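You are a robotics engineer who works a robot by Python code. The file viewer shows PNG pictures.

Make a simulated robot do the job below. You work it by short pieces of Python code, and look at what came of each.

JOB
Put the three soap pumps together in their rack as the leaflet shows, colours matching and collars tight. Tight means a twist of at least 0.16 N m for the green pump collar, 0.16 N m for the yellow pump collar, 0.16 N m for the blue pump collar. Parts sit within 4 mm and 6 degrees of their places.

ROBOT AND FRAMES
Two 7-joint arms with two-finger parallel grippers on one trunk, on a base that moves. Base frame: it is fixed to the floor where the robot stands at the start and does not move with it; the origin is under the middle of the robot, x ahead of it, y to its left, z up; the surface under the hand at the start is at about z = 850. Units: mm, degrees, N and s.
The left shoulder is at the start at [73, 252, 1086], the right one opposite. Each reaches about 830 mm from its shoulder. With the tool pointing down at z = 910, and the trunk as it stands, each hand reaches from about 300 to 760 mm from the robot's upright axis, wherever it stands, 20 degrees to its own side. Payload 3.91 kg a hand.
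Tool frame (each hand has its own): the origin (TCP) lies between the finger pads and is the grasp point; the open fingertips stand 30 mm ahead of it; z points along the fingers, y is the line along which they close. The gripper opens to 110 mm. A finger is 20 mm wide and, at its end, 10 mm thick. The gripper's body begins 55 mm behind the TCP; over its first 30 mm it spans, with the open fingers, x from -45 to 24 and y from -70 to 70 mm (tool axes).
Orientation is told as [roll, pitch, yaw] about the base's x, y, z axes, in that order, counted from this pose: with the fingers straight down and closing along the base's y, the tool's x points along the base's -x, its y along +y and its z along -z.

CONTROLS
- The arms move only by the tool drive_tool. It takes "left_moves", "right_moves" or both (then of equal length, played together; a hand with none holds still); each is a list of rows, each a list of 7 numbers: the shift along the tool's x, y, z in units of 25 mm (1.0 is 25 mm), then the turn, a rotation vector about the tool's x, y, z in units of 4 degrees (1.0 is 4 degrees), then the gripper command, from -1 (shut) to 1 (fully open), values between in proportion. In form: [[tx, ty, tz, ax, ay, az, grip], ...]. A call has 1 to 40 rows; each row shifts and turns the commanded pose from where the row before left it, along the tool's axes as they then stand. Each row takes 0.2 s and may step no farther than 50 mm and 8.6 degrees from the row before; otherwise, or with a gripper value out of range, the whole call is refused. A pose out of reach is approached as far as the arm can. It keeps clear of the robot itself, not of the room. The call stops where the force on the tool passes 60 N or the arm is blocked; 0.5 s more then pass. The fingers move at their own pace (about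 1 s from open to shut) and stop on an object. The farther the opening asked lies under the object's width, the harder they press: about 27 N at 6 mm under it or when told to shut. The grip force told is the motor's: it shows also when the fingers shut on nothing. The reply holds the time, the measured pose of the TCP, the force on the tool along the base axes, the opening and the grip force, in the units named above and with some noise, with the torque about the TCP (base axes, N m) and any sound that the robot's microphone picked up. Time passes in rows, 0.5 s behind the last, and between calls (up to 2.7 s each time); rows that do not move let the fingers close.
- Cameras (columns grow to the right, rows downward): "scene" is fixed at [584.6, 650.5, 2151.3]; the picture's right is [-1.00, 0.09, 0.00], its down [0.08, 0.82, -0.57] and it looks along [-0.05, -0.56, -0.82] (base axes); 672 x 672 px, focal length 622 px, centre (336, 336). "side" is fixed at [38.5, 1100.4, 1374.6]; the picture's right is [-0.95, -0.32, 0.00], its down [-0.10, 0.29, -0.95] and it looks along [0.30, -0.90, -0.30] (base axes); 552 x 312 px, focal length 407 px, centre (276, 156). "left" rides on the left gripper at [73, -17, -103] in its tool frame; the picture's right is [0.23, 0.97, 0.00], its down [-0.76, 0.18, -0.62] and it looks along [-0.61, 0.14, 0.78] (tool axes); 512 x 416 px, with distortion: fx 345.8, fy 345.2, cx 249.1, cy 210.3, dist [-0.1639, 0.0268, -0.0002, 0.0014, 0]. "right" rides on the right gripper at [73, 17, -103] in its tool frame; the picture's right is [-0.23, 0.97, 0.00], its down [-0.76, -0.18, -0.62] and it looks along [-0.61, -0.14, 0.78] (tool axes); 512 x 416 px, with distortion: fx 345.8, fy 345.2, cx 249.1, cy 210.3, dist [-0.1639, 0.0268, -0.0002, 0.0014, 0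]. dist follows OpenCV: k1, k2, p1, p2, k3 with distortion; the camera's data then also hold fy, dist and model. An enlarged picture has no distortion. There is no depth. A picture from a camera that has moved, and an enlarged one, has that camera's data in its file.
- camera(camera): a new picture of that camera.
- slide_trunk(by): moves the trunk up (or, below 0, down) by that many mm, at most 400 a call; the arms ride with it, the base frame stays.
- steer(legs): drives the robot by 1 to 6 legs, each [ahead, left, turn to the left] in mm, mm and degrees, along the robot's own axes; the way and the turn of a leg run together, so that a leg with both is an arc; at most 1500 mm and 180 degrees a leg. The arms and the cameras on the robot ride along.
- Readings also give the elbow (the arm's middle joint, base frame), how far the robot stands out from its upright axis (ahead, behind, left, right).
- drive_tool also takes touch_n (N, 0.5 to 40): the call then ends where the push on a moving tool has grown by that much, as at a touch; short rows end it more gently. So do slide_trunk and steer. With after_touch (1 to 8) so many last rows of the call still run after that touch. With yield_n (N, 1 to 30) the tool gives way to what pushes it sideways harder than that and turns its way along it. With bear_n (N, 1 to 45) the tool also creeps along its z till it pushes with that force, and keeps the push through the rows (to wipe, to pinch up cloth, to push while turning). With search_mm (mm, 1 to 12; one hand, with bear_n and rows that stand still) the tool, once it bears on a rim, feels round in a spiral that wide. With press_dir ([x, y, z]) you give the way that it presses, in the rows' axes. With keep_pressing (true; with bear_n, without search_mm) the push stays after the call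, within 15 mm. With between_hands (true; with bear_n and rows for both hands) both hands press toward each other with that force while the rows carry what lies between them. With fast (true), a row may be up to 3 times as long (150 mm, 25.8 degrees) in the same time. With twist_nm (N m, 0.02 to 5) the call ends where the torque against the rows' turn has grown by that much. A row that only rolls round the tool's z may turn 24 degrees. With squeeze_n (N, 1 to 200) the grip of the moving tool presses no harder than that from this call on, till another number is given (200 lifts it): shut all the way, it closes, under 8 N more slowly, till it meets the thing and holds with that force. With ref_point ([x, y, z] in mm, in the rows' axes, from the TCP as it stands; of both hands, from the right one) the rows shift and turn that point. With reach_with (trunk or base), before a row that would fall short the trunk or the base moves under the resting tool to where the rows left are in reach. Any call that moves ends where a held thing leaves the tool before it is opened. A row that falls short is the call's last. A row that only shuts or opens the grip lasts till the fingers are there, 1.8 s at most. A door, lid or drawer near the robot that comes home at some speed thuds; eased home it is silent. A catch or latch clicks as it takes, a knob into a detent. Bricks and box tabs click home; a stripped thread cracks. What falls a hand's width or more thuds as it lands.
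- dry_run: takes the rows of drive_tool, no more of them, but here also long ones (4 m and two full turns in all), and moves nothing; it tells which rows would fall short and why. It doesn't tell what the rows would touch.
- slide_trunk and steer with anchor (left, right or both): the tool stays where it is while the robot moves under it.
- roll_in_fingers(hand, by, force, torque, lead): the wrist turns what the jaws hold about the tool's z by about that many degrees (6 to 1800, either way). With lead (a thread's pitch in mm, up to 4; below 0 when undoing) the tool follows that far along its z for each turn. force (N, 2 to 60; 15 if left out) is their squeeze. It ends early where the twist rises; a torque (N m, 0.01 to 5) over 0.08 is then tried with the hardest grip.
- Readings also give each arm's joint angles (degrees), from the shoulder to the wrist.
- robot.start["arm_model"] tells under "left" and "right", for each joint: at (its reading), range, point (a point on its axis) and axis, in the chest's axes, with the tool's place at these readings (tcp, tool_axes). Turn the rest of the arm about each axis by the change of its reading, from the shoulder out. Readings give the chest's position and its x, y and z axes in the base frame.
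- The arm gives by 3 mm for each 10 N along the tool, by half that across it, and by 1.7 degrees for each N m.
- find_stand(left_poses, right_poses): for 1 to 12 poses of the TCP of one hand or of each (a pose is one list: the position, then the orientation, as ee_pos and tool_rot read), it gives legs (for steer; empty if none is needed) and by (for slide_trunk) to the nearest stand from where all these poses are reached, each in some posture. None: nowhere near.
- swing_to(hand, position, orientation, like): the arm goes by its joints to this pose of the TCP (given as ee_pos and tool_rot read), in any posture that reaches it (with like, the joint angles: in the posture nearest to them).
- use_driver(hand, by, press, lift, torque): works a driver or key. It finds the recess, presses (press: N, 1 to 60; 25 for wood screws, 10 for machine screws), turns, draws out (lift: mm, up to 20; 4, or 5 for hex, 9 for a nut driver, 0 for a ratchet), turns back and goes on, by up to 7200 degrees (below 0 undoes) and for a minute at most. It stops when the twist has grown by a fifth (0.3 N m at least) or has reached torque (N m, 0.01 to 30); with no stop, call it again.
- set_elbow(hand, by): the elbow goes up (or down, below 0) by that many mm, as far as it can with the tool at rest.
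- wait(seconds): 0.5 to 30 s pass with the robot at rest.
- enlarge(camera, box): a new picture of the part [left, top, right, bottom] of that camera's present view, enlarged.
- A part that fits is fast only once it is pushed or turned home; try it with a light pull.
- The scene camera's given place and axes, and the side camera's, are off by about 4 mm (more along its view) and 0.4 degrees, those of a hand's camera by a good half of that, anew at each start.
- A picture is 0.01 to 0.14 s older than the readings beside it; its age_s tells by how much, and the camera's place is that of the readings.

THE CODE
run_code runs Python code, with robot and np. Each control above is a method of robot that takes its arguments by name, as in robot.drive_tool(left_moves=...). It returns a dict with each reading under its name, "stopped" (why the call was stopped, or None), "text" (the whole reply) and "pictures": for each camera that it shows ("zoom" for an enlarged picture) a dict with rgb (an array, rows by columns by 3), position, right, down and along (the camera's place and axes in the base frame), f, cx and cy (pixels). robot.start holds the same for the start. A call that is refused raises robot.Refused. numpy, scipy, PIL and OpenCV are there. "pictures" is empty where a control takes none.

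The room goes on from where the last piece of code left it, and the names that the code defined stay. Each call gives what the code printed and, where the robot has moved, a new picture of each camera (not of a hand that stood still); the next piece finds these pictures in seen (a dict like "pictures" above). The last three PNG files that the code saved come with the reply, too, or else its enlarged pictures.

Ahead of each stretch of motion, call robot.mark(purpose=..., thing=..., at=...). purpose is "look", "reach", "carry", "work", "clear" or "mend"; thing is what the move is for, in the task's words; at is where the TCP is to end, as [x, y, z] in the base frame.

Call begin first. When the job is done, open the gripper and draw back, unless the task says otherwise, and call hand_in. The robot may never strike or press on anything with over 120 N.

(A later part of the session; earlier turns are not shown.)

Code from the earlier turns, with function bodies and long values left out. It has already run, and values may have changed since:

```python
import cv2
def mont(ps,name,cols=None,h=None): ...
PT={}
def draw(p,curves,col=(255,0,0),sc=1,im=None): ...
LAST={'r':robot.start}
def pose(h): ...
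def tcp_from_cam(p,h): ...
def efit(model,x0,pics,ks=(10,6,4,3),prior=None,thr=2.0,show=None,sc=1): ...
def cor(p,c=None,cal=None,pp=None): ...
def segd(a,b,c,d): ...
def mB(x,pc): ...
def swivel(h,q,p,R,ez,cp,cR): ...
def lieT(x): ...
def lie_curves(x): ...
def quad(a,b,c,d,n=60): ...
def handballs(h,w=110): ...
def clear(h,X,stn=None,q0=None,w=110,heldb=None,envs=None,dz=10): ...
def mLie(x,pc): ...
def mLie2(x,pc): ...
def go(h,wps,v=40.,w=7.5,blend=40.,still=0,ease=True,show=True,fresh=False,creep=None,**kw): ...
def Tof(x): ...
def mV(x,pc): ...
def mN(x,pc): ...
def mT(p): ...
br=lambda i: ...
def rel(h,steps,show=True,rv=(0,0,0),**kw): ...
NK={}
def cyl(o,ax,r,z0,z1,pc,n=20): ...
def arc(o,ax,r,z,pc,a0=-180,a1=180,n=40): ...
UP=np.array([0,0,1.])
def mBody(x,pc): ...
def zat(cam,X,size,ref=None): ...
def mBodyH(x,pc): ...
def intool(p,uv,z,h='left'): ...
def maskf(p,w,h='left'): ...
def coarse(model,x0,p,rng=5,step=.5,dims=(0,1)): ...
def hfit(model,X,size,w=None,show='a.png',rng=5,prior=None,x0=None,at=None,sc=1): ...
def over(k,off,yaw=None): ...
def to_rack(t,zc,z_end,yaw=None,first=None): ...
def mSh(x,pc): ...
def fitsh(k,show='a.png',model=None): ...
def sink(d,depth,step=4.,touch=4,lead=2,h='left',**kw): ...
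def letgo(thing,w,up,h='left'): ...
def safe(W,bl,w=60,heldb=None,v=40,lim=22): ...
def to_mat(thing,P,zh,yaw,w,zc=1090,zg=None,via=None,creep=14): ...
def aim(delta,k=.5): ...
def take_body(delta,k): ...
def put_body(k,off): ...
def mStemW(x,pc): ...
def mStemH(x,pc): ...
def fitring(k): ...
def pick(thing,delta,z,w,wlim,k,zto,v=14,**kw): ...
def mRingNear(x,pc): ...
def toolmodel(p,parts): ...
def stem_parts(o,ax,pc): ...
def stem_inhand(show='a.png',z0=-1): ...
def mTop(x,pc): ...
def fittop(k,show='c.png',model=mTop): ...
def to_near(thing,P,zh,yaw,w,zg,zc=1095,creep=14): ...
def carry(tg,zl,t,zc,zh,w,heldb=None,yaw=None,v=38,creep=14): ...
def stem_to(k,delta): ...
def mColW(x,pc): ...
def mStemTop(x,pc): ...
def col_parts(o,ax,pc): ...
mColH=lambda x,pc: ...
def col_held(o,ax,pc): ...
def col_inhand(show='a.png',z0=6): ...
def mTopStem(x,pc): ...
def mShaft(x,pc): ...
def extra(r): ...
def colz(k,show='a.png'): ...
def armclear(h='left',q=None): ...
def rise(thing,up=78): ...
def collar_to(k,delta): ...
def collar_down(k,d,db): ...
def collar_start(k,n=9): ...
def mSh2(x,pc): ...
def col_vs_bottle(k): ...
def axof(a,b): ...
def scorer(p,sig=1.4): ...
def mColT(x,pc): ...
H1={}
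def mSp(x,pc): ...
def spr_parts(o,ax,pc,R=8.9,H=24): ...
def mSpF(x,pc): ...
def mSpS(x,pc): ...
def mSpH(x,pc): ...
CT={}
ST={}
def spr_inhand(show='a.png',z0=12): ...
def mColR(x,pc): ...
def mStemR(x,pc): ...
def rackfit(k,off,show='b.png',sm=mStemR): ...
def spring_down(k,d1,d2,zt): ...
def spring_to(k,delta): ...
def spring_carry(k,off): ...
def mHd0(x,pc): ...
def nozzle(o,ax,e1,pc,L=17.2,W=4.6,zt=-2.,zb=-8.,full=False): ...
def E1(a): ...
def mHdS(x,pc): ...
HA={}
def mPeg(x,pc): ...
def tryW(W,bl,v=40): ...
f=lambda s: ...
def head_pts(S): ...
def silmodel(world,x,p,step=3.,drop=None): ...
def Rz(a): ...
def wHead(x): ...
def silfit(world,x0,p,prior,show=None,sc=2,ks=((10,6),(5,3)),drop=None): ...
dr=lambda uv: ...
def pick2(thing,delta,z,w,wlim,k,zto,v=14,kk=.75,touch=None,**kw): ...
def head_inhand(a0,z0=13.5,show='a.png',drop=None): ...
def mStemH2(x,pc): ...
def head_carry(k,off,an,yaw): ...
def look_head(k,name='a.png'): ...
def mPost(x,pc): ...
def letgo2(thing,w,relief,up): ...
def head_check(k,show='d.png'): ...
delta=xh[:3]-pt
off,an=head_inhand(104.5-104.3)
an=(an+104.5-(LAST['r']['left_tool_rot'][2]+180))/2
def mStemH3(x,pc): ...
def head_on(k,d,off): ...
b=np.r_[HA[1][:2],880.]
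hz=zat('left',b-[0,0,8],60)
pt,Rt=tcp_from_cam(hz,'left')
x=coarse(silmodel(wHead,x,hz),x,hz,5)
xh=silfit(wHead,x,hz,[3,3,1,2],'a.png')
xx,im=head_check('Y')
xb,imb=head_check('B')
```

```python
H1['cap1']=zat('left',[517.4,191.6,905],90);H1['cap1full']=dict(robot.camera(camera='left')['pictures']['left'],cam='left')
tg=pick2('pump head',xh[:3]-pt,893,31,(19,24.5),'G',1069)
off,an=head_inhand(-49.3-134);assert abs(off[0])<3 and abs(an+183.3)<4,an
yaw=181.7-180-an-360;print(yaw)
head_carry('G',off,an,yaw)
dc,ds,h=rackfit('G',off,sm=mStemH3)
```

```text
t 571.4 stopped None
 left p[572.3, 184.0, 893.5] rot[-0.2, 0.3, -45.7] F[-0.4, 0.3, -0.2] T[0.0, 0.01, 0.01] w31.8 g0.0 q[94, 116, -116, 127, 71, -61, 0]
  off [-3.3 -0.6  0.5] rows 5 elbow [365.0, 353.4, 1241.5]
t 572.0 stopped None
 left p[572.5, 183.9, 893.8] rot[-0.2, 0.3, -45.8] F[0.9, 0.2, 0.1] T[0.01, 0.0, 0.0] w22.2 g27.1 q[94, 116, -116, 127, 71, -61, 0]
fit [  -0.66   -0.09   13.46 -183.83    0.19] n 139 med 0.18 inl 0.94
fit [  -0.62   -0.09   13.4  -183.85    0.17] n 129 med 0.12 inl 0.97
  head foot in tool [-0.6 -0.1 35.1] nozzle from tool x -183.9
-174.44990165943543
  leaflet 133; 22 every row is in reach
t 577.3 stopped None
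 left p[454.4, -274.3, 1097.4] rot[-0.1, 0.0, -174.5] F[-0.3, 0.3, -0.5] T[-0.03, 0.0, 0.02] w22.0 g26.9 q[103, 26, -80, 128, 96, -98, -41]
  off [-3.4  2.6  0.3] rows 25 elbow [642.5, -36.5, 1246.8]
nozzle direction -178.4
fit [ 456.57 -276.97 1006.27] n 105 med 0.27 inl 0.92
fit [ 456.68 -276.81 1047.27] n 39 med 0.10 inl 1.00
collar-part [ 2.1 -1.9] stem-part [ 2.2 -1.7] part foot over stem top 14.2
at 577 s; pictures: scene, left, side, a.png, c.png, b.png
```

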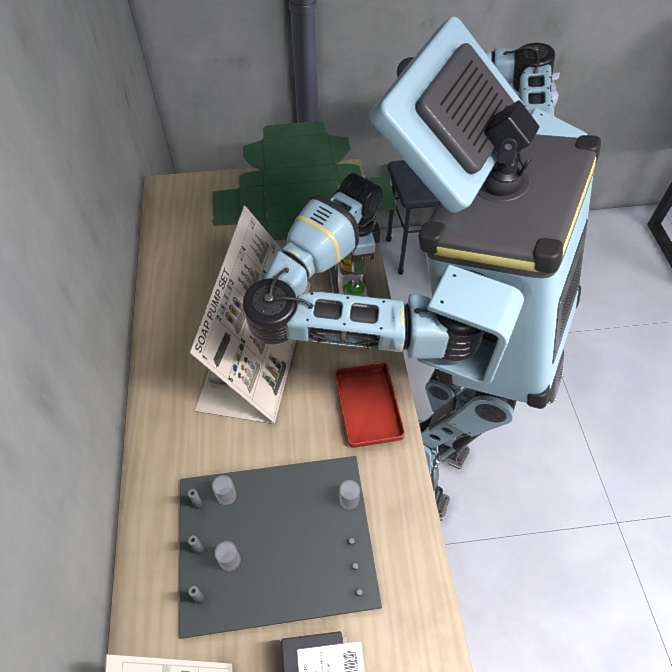

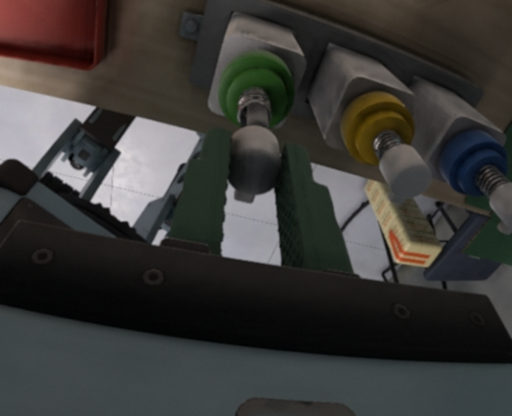

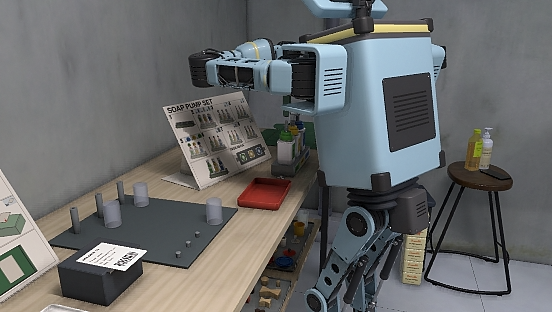

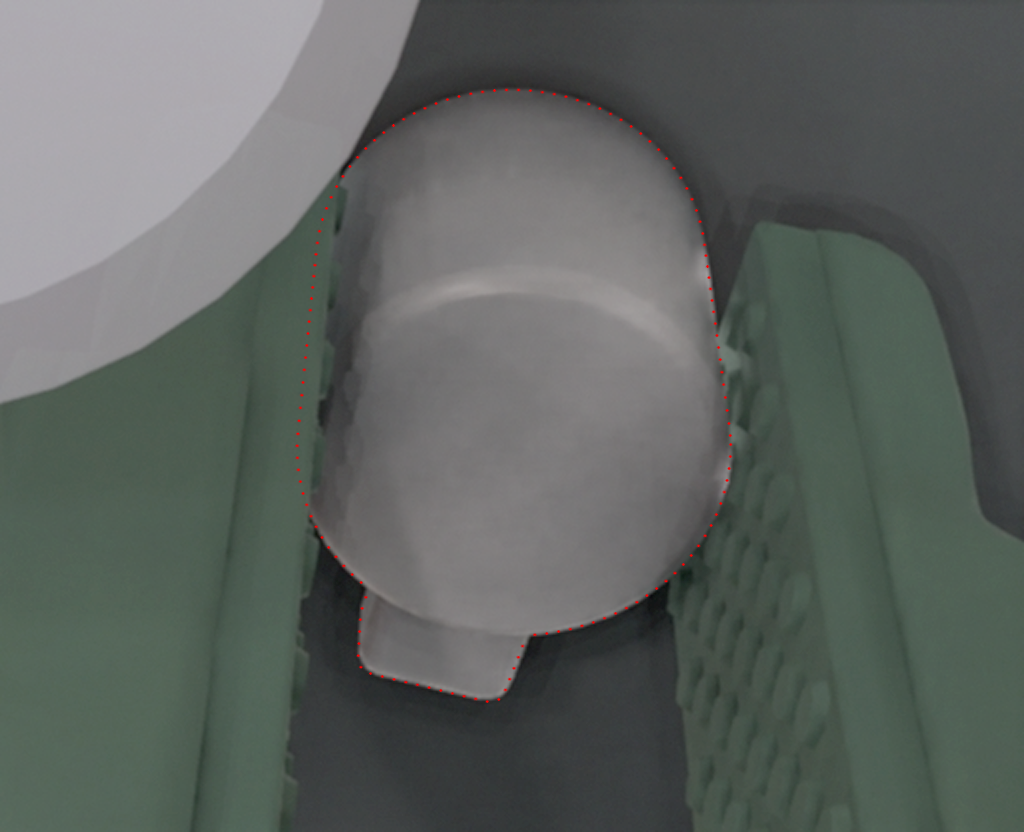

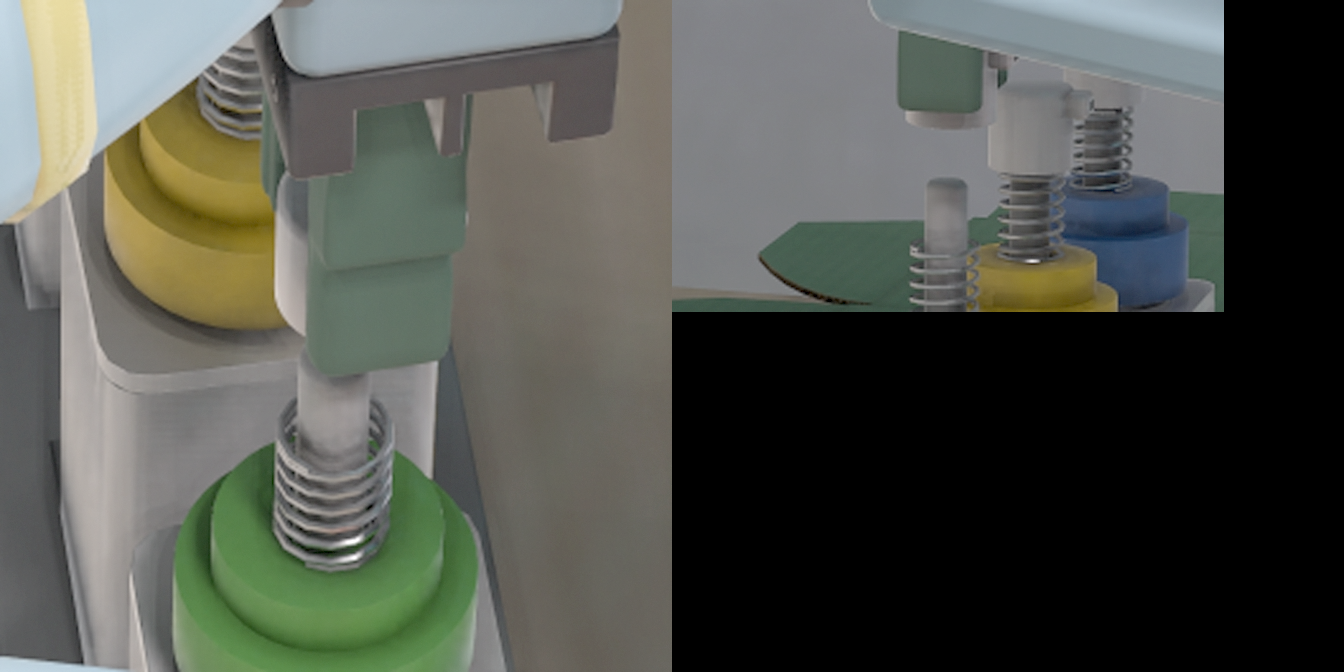

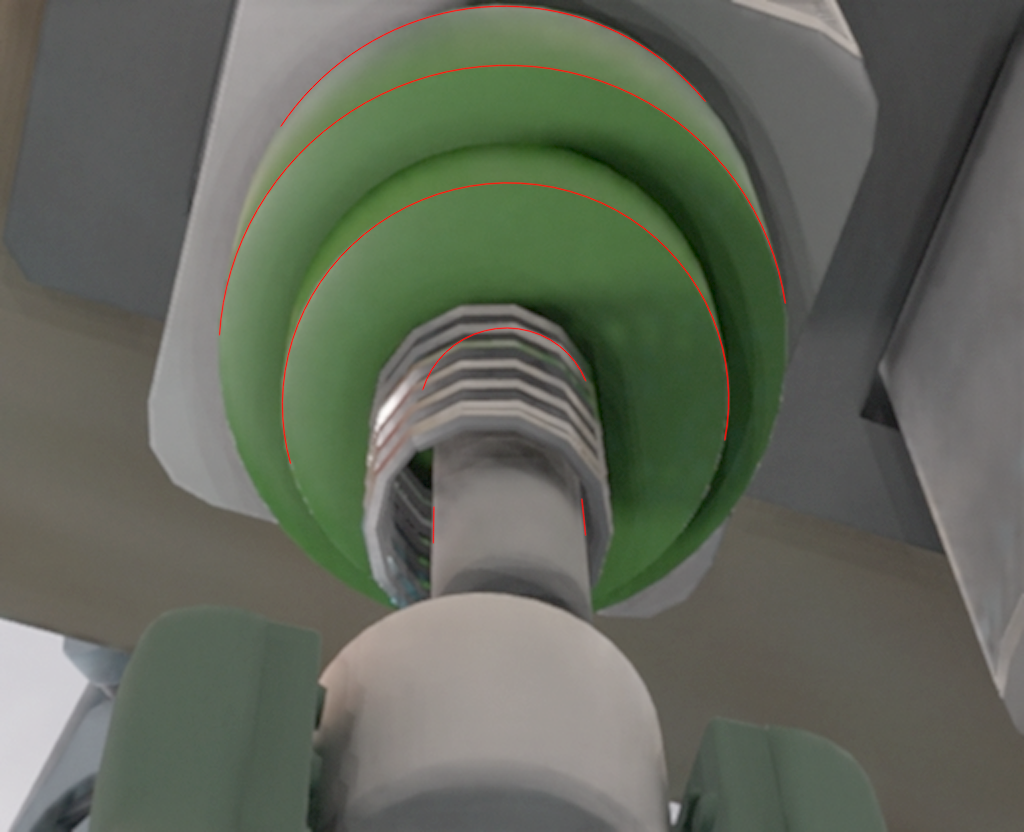

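```python
head_on('G',[2.1,-1.5],off)
```

```text
t 579.8 stopped stopped in row 10 (left hand): the force on the tool changed by as much as was asked; the commanded pose now lies on the row's line, as far along as the tool got
 left p[458.3, -277.6, 1076.5] rot[0.0, 0.0, -174.5] F[0.2, 0.8, -0.6] T[0.0, -0.01, 0.0] w22.0 g27.2 q[101, 26, -82, 128, 93, -96, -42]
  sank 20.9
foot 1041.4
t 581.9 stopped None
 left p[458.9, -278.3, 1066.2] rot[0.2, 0.1, -174.6] F[-0.6, 1.2, 18.0] T[0.09, -0.03, 0.05] w22.0 g26.8 q[100, 26, -83, 128, 91, -96, -42]
   ['heard: snap']
foot 1031.1
at 582 s; pictures: scene, left, side, a.png
```

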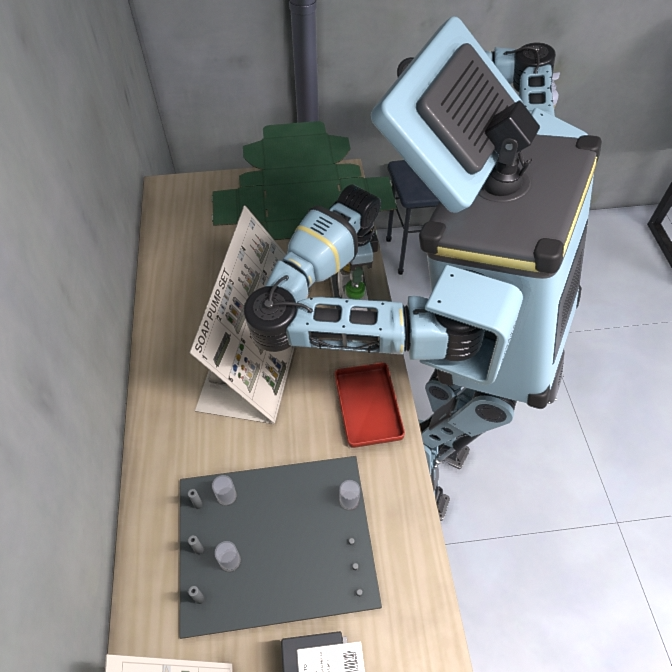

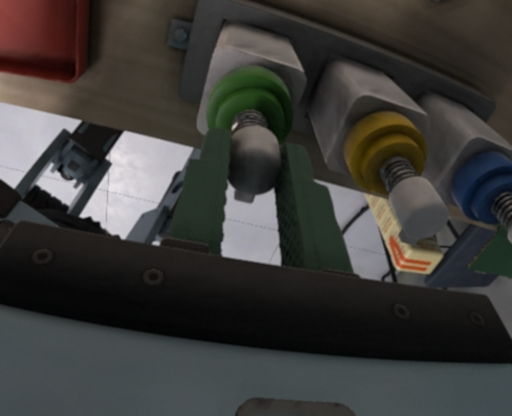

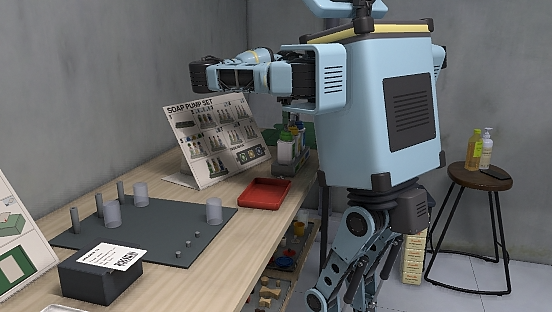

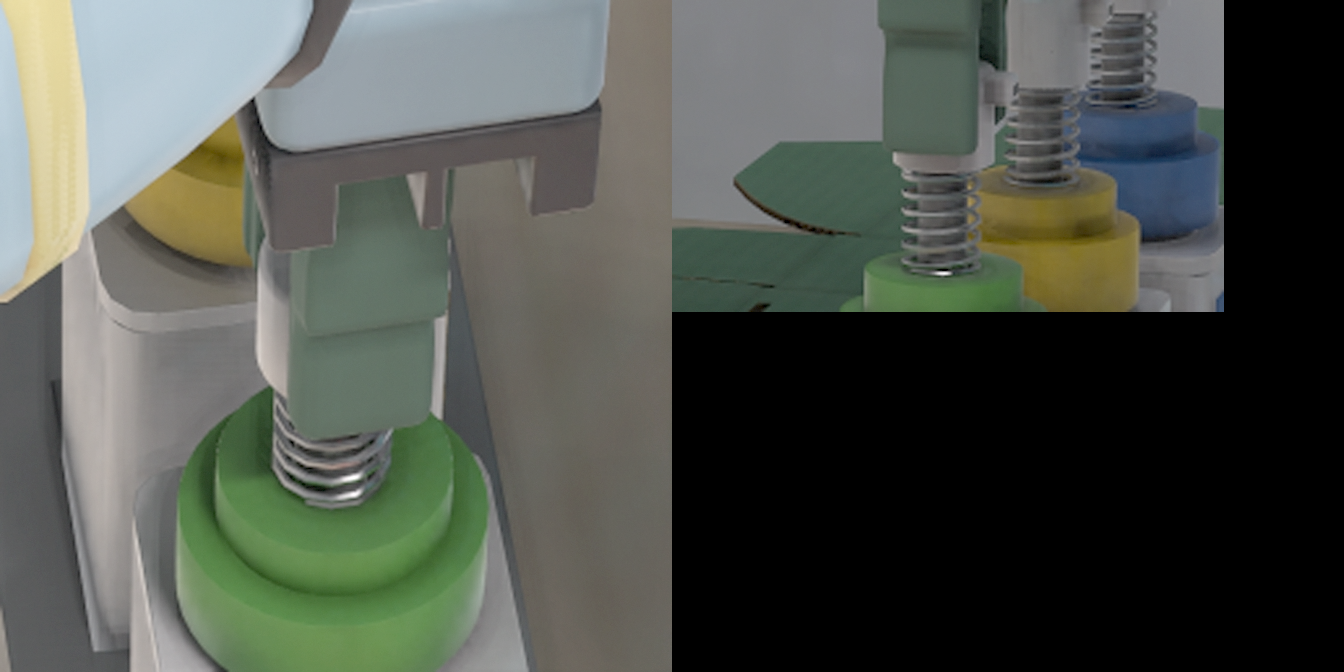

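```python
CS={i:(zat('scene',PT['cap%d'%i]-[0,0,32],100),zat('side',PT['cap%d'%i]-[0,0,32],160)) for i in(1,2,3)}
def mCap0(x,pc):
    o=np.array(x[:3]);R=x[3];return [arc(o,UP,R,0,pc,95,265,50)]+cyl(o,UP,R,-3,861-x[2],pc,25)+[arc(o,UP,R,858-x[2],pc,-80,80,40)]
CP={};ims=[]
for i in(1,2,3):
    x=efit(mCap0,[*PT['cap%d'%i],20.5],list(CS[i]),ks=(12,8,5,3),thr=.5,prior=[3,3,3,1]);CP[i]=x
    for p in CS[i]:
        im=draw(p,mCap0(x,cor(p)));ims.append(br(cv2.resize(im,(490,int(490*im.shape[0]/im.shape[1])))))
mont(ims[0::2]+ims[1::2],'a.png',3)
p=H1['cap1'];mont([br(cv2.resize(p['rgb'],None,fx=1.4,fy=1.4)),br(cv2.resize(CS[3][1]['rgb'],None,fx=1.4,fy=1.4))],'b.png')
```

```text
fit [517.6  191.89 921.67  21.12] n 183 med 0.29 inl 0.79
fit [777.87 157.76 921.56  21.12] n 224 med 0.30 inl 0.99
fit [769.8  294.46 921.85  21.1 ] n 200 med 0.24 inl 0.96
at 582 s; pictures: a.png, b.png
```

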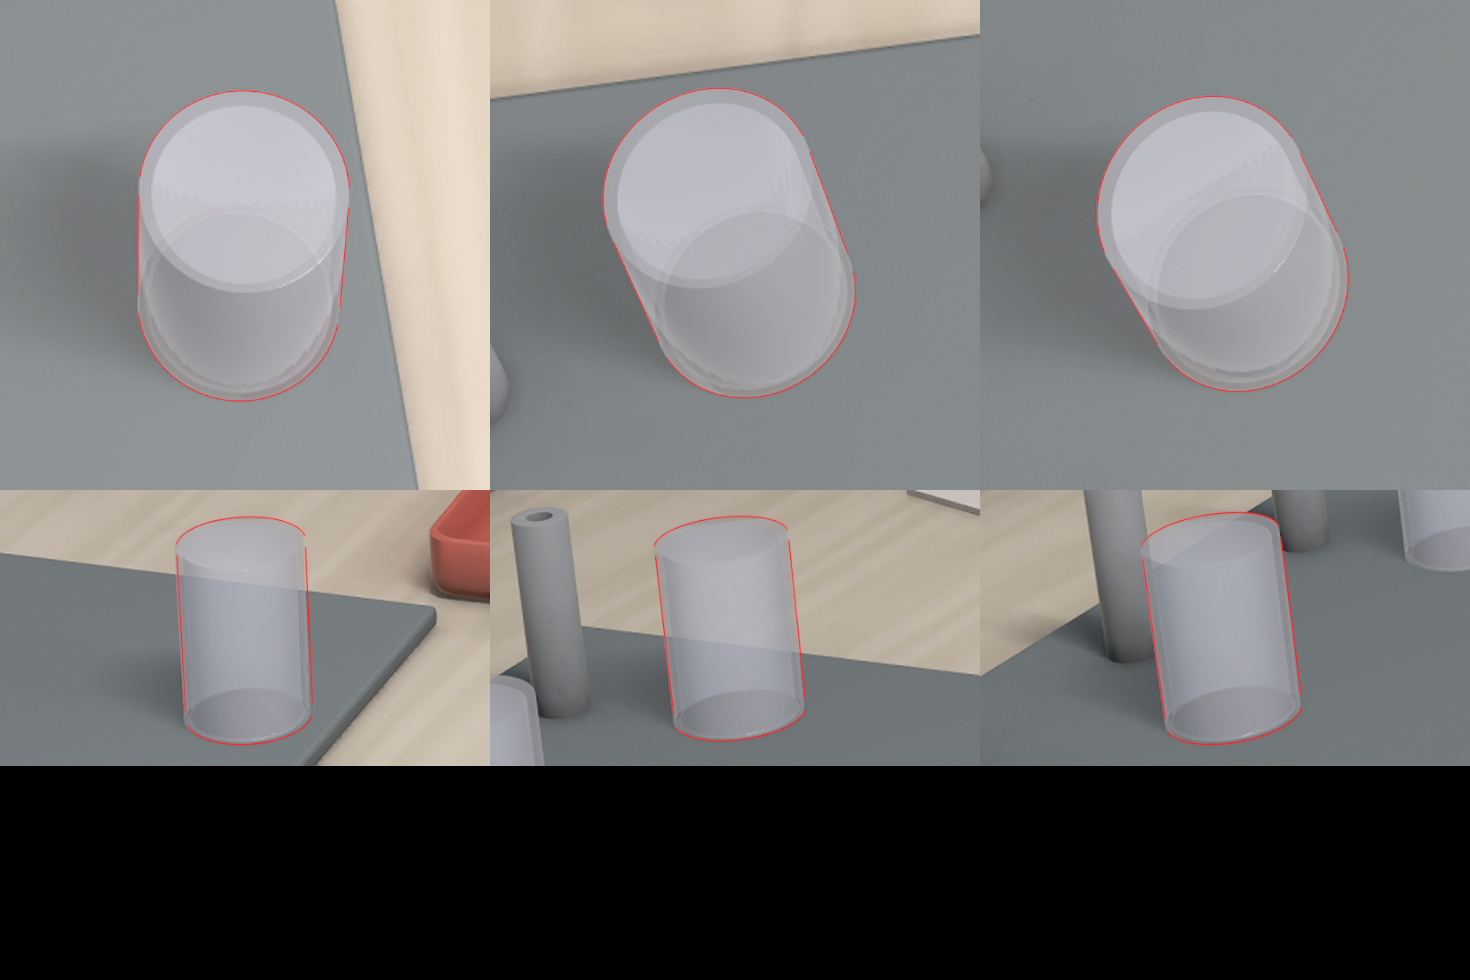

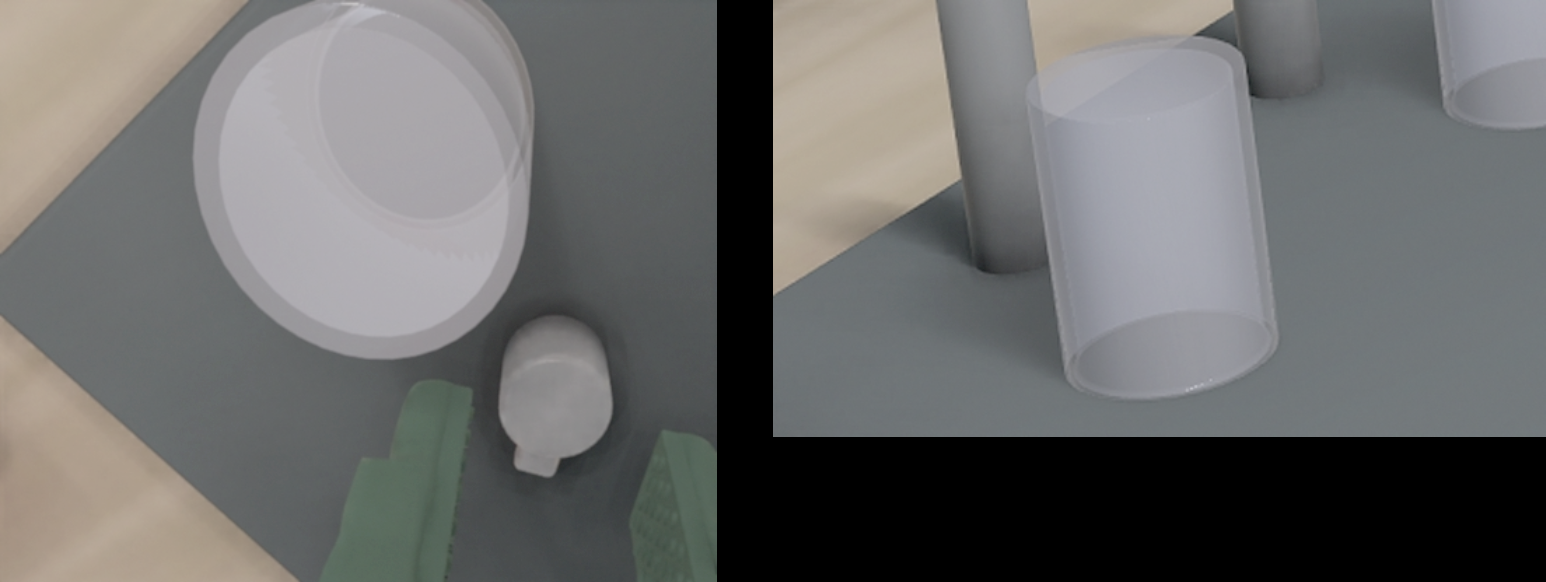

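```python
CR,CH=21.1,63.7
def cap_parts(o,ax,pc): return [arc(o,ax,CR,0,pc,100,260,60),arc(o,ax,CR,0,pc,-70,70,40),arc(o,ax,CR,-CH,pc,-70,70,50)]+cyl(o,ax,CR,-3,-CH+3,pc,20)
def mCapH(x,pc): return cap_parts(np.array(x[:3]),UP,pc)
letgo2('pump head',36,5.5,44)
b=np.r_[CP[2][:2],921.7]
r=to_mat('clear cap',b,971,-35,60,zc=1105,zg=921)
x,pt,Rt,hz=hfit(mCapH,b,95,at=b-[0,0,22],rng=5,prior=[4,4,1.5],sc=2)
xx,im=head_check('G');print(xx);mont([im,br(zat('side',[460,-350,1020],200)['rgb'])],'b.png')
```

```text
let go [456.6, -277.8, 1109.9] None 36.2 []
  leaflet 94; 22 every row is in reach
t 589.1 stopped None
 left p[777.3, 159.6, 970.3] rot[0.0, 0.2, -34.9] F[0.2, 0.2, -0.6] T[0.03, 0.0, 0.0] w59.3 g0.1 q[81, 90, -81, 92, 90, -77, -3]
  off [-0.6  1.8 -0.7] rows 25 elbow [507.3, 295.4, 1233.4]
fit [778.27 156.08 922.29] n 163 med 0.15 inl 1.00
  cam tcp [776.5 158.6 969.6] part-tcp [  1.8  -2.5 -47.3] in tool [-3.  -1.  47.3]
fit [ 457.46 -277.72 1051.1   180.9 ] n 203 med 0.27 inl 0.98
fit [ 457.46 -277.71 1051.12  180.96] n 164 med 0.20 inl 1.00
[ 457.5 -277.7 1051.1  181. ]
at 589 s; pictures: scene, left, side, a.png, b.png
```

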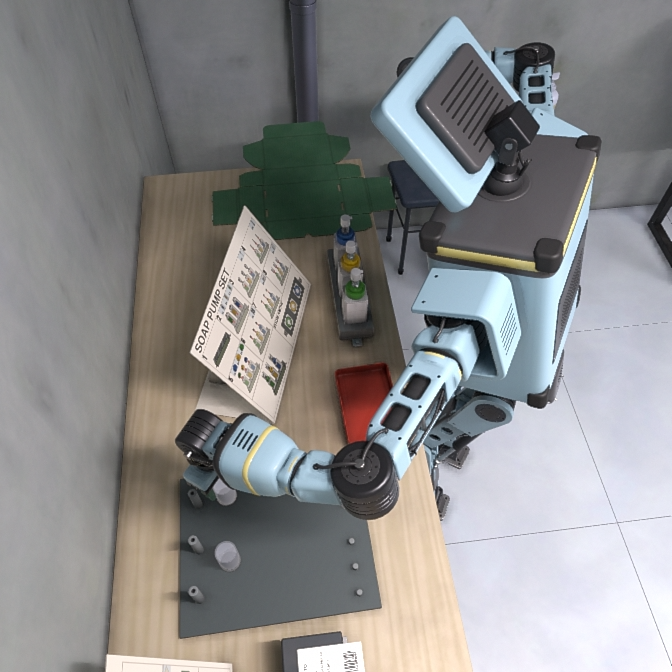

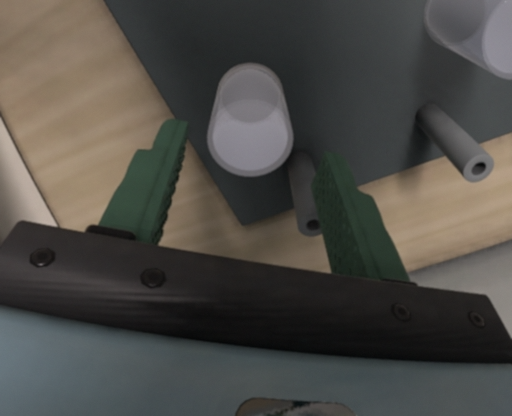

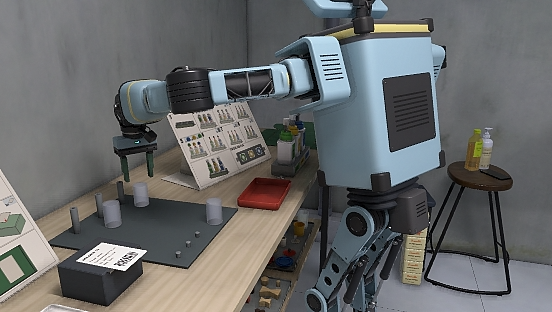

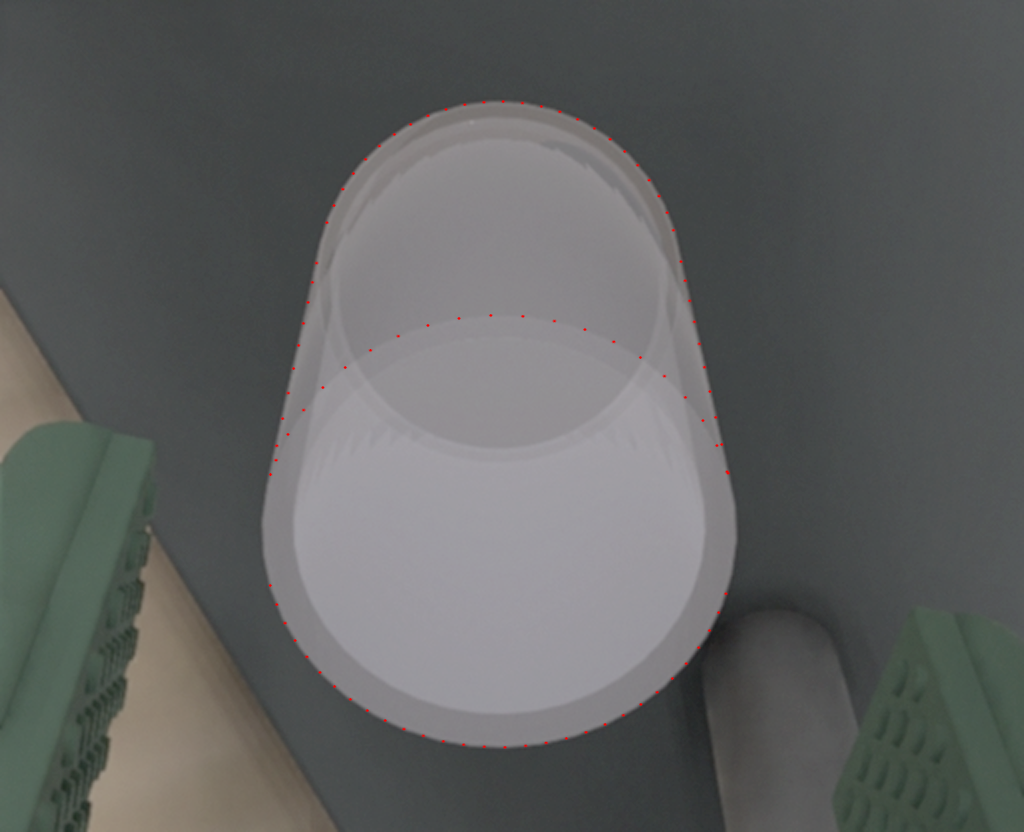

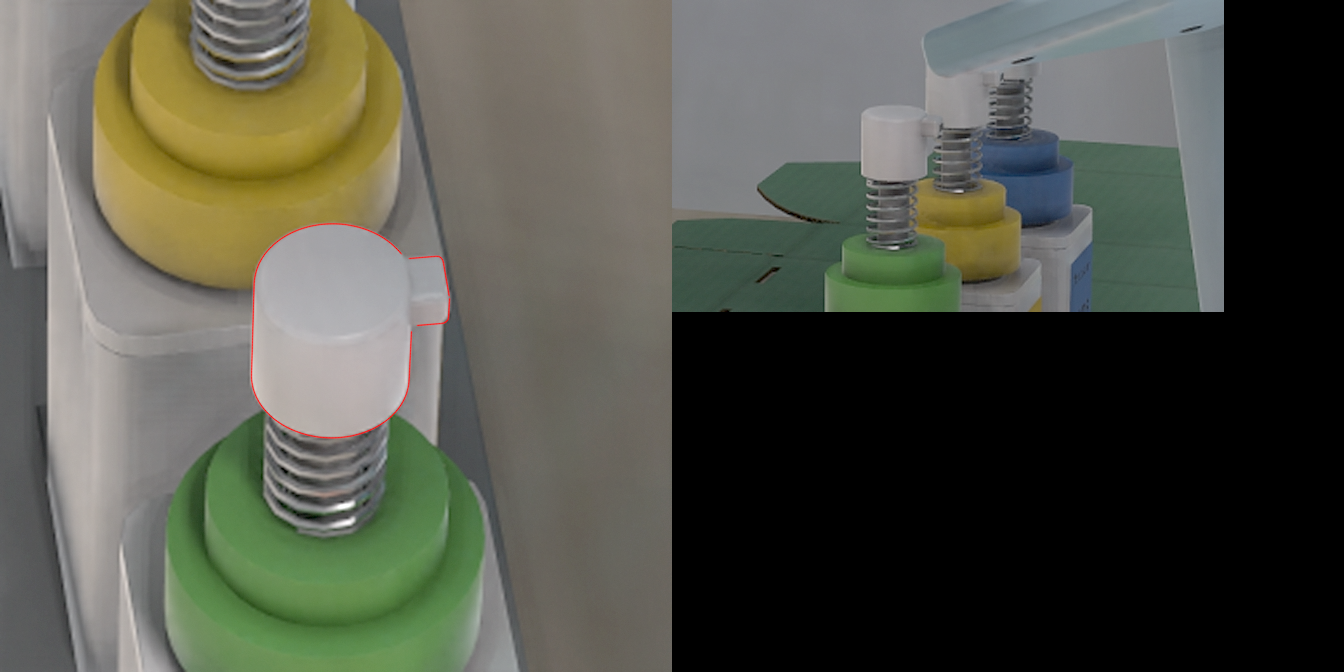

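```python
def cap_inhand(show='a.png',z0=-1):
    p,R=pose('left');hz=zat('left',p-[0,0,22],100);maskf(hz,LAST['r']['left_width']);m=toolmodel(hz,cap_parts)
    x=coarse(m,[0,z0,0,0],hz,3.6,.3,dims=(0,1));x=efit(m,x,[hz],show=show,ks=(6,4,3),thr=.6,prior=[3,1.5,1,.3],sc=2)
    o=np.array([x[0],x[3],x[1]])-CH*np.array([np.sin(np.radians(x[2])),0,-np.cos(np.radians(x[2]))]);print('  cap foot in tool',o);return o
def mColC(x,pc):
    o=np.array(x[:3]);return [arc(o,UP,17.86,0,pc,-70,70,50),arc(o,UP,23.67,-10.16,pc,-80,80,50),arc(o,UP,23.67,-28.75,pc,-50,50)]
def capfit(k,off,show='b.png'):
    hz=zat('left',[*CT[k][:2],1003],80);pt,Rt=tcp_from_cam(hz,'left')
    x=coarse(mColC,[*CT[k][:2],1007],hz,4);x=efit(mColC,x,[hz],ks=(8,5,3),thr=.6,prior=[3,3,1.],show=show,sc=2)
    c=pt+Rt@off;print('collar-cap',x[:2]-c[:2],'foot over collar top %.1f'%(c[2]-x[2]),'axis',Rt[:,2]);return x[:2]-c[:2]
def cap_to(k,delta,zc):
    tg=pick2('clear cap',delta,zc,52,(38,43.5),k,1058)
    off=cap_inhand();assert abs(off[0])<3.5 and 58<off[2]<68,off
    t=over(k,off)+CT[k][:2]-NK[k][:2]
    r=carry(tg,1035,t,1165,1067+off[2],42,np.array([(0,0,10,24),(0,0,45,28)]))
    d=capfit(k,off)
    mont([br(zat('scene',[*NK[k][:2],1050],130)['rgb']),br(zat('left',pose('left')[0]-[0,0,40],100)['rgb'])],'c.png');return off,d
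off,d=cap_to('B',x-pt,923)
```

```text
t 590.9 stopped None
 left p[778.5, 157.5, 922.6] rot[-0.1, 0.2, -34.9] F[-0.3, 0.0, 0.0] T[0.0, 0.01, -0.03] w51.9 g0.0 q[76, 87, -84, 89, 89, -70, -3]
  off [-1.   1.8 -0.4] rows 6 elbow [516.8, 286.0, 1221.3]
t 592.1 stopped None
 left p[778.5, 157.4, 922.5] rot[-0.1, 0.2, -34.9] F[0.4, 0.2, 0.1] T[0.0, -0.02, -0.02] w40.9 g26.8 q[76, 87, -84, 89, 89, -70, -3]
fit [-0.97 -0.28  0.25 -0.02] n 129 med 0.13 inl 1.00
  cap foot in tool [-1.2 -0.  63.4]
  leaflet 95; 24 every row is in reach
t 597.9 stopped None
 left p[465.6, -453.1, 1129.1] rot[-0.2, 0.0, -87.8] F[0.2, 0.3, 0.0] T[0.02, 0.01, 0.0] w40.9 g26.7 q[110, 0, -85, 87, 97, -96, 30]
  off [ 2.7 -1.7 -1.3] rows 27 elbow [582.2, -171.5, 1282.6]
fit [ 462.1  -451.95 1007.52] n 112 med 0.16 inl 0.97
collar-cap [-1.8  0.8] foot over collar top 57.8 axis [-0.  0. -1.]
at 598 s; pictures: scene, left, side, a.png, b.png, c.png
```

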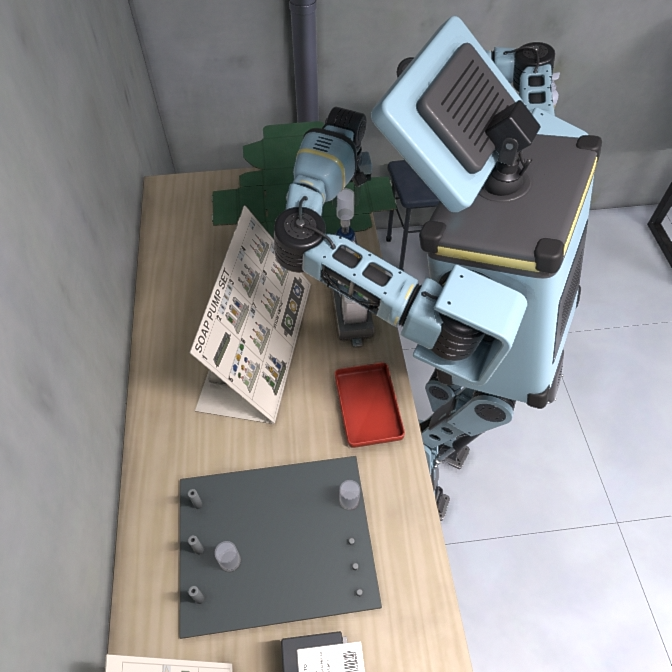

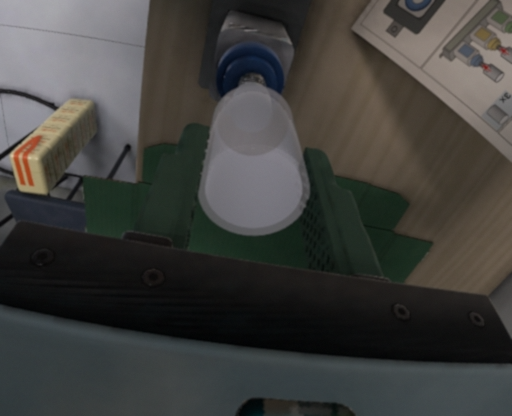

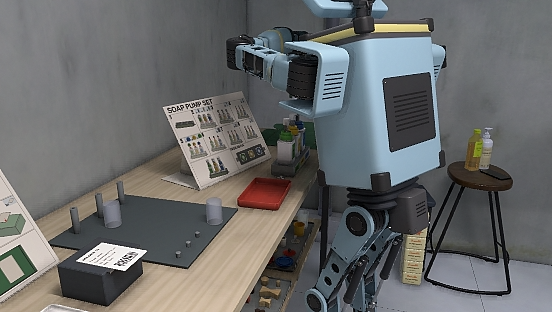

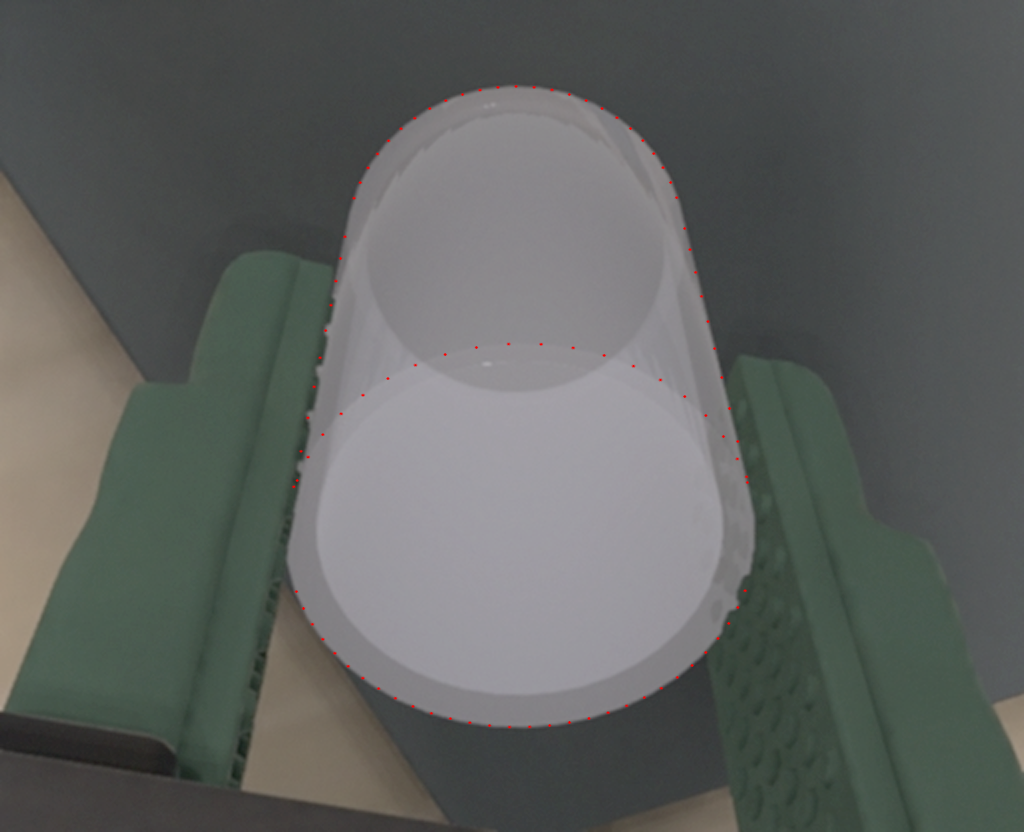

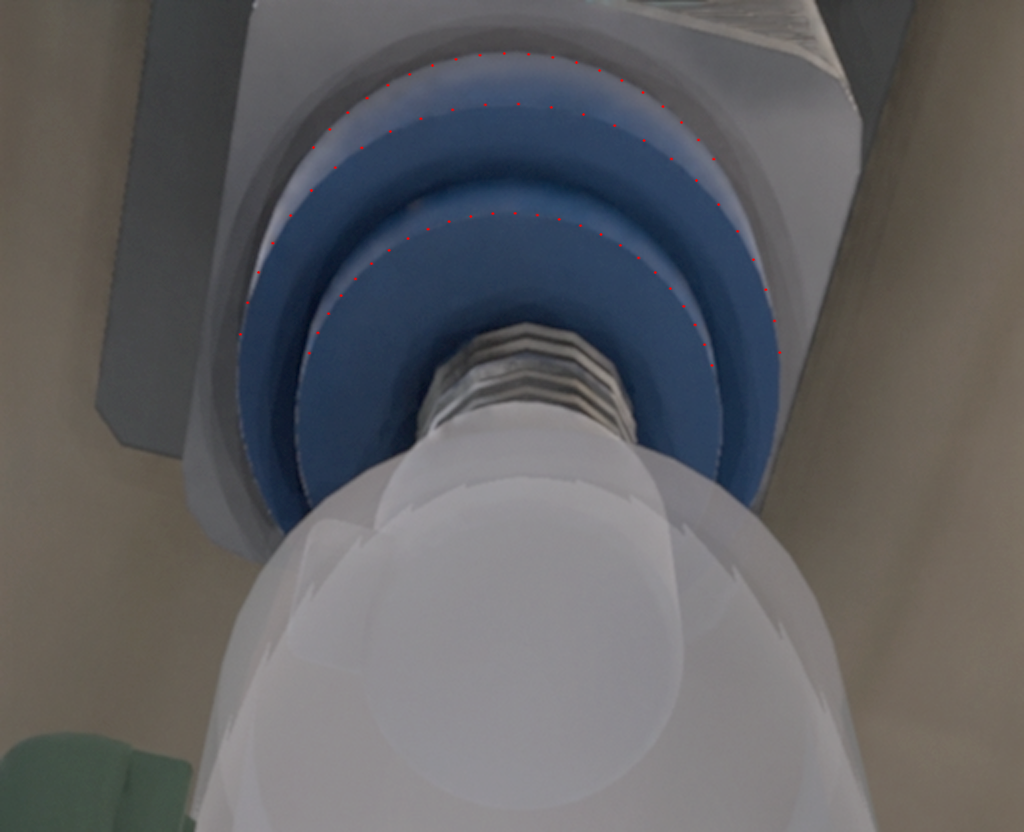

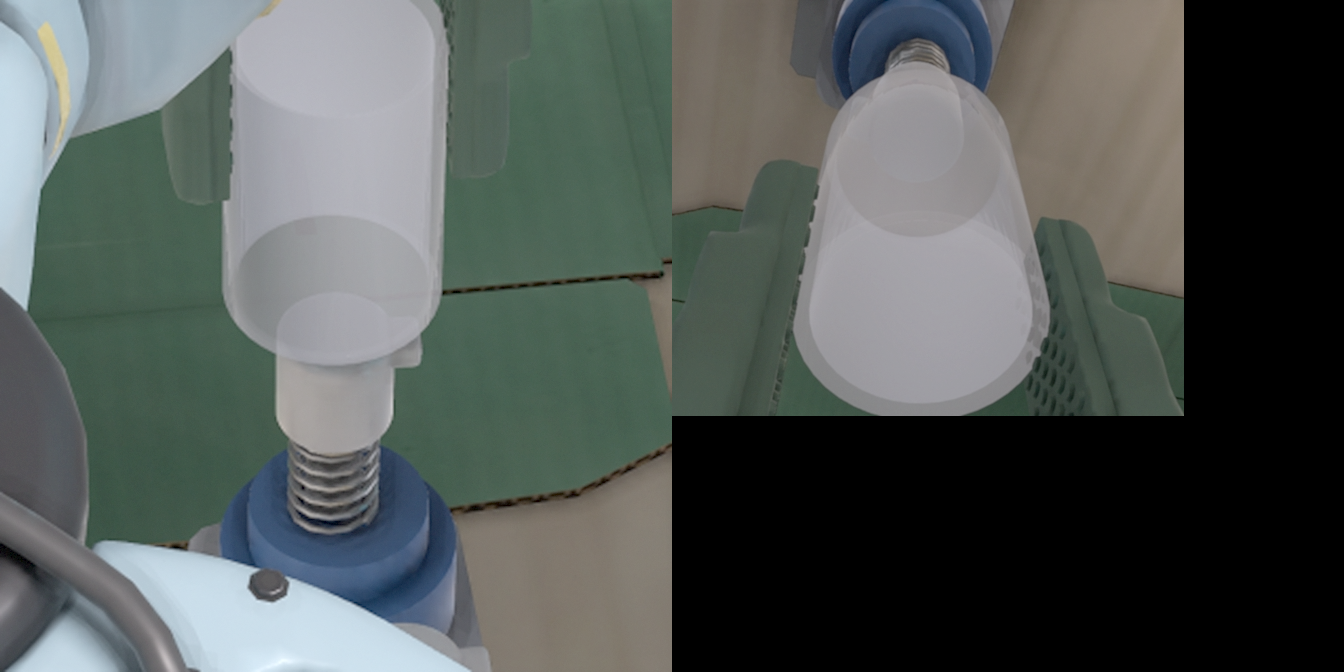

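```python
def cap_down(k,d,off):
    r=sink(np.array(d),72,step=4.5,touch=4);foot=pose('left')[0][2]-off[2];print('foot %.1f'%foot)
    d=capfit(k,off)
    mont([br(zat('scene',[*NK[k][:2],1015],120)['rgb']),br(zat('side',[*NK[k][:2],1010],130)['rgb'])],'a.png',2);return foot,d
foot,d2=cap_down('B',d,off)
```

```text
t 602.2 stopped stopped in row 18 (left hand): the force on the tool changed by as much as was asked; the commanded pose now lies on the row's line, as far along as the tool got
 left p[463.0, -450.1, 1061.0] rot[-0.2, 0.0, -87.8] F[0.1, 0.2, 0.0] T[-0.02, -0.04, 0.0] w40.9 g26.7 q[104, 1, -90, 89, 92, -90, 31]
  sank 68.1
foot 997.6
fit [ 462.62 -452.94 1005.16] n 121 med 0.13 inl 0.98
collar-cap [ 0.7 -1.2] foot over collar top -9.8 axis [-0. -0. -1.]
at 602 s; pictures: scene, left, side, b.png, a.png
```

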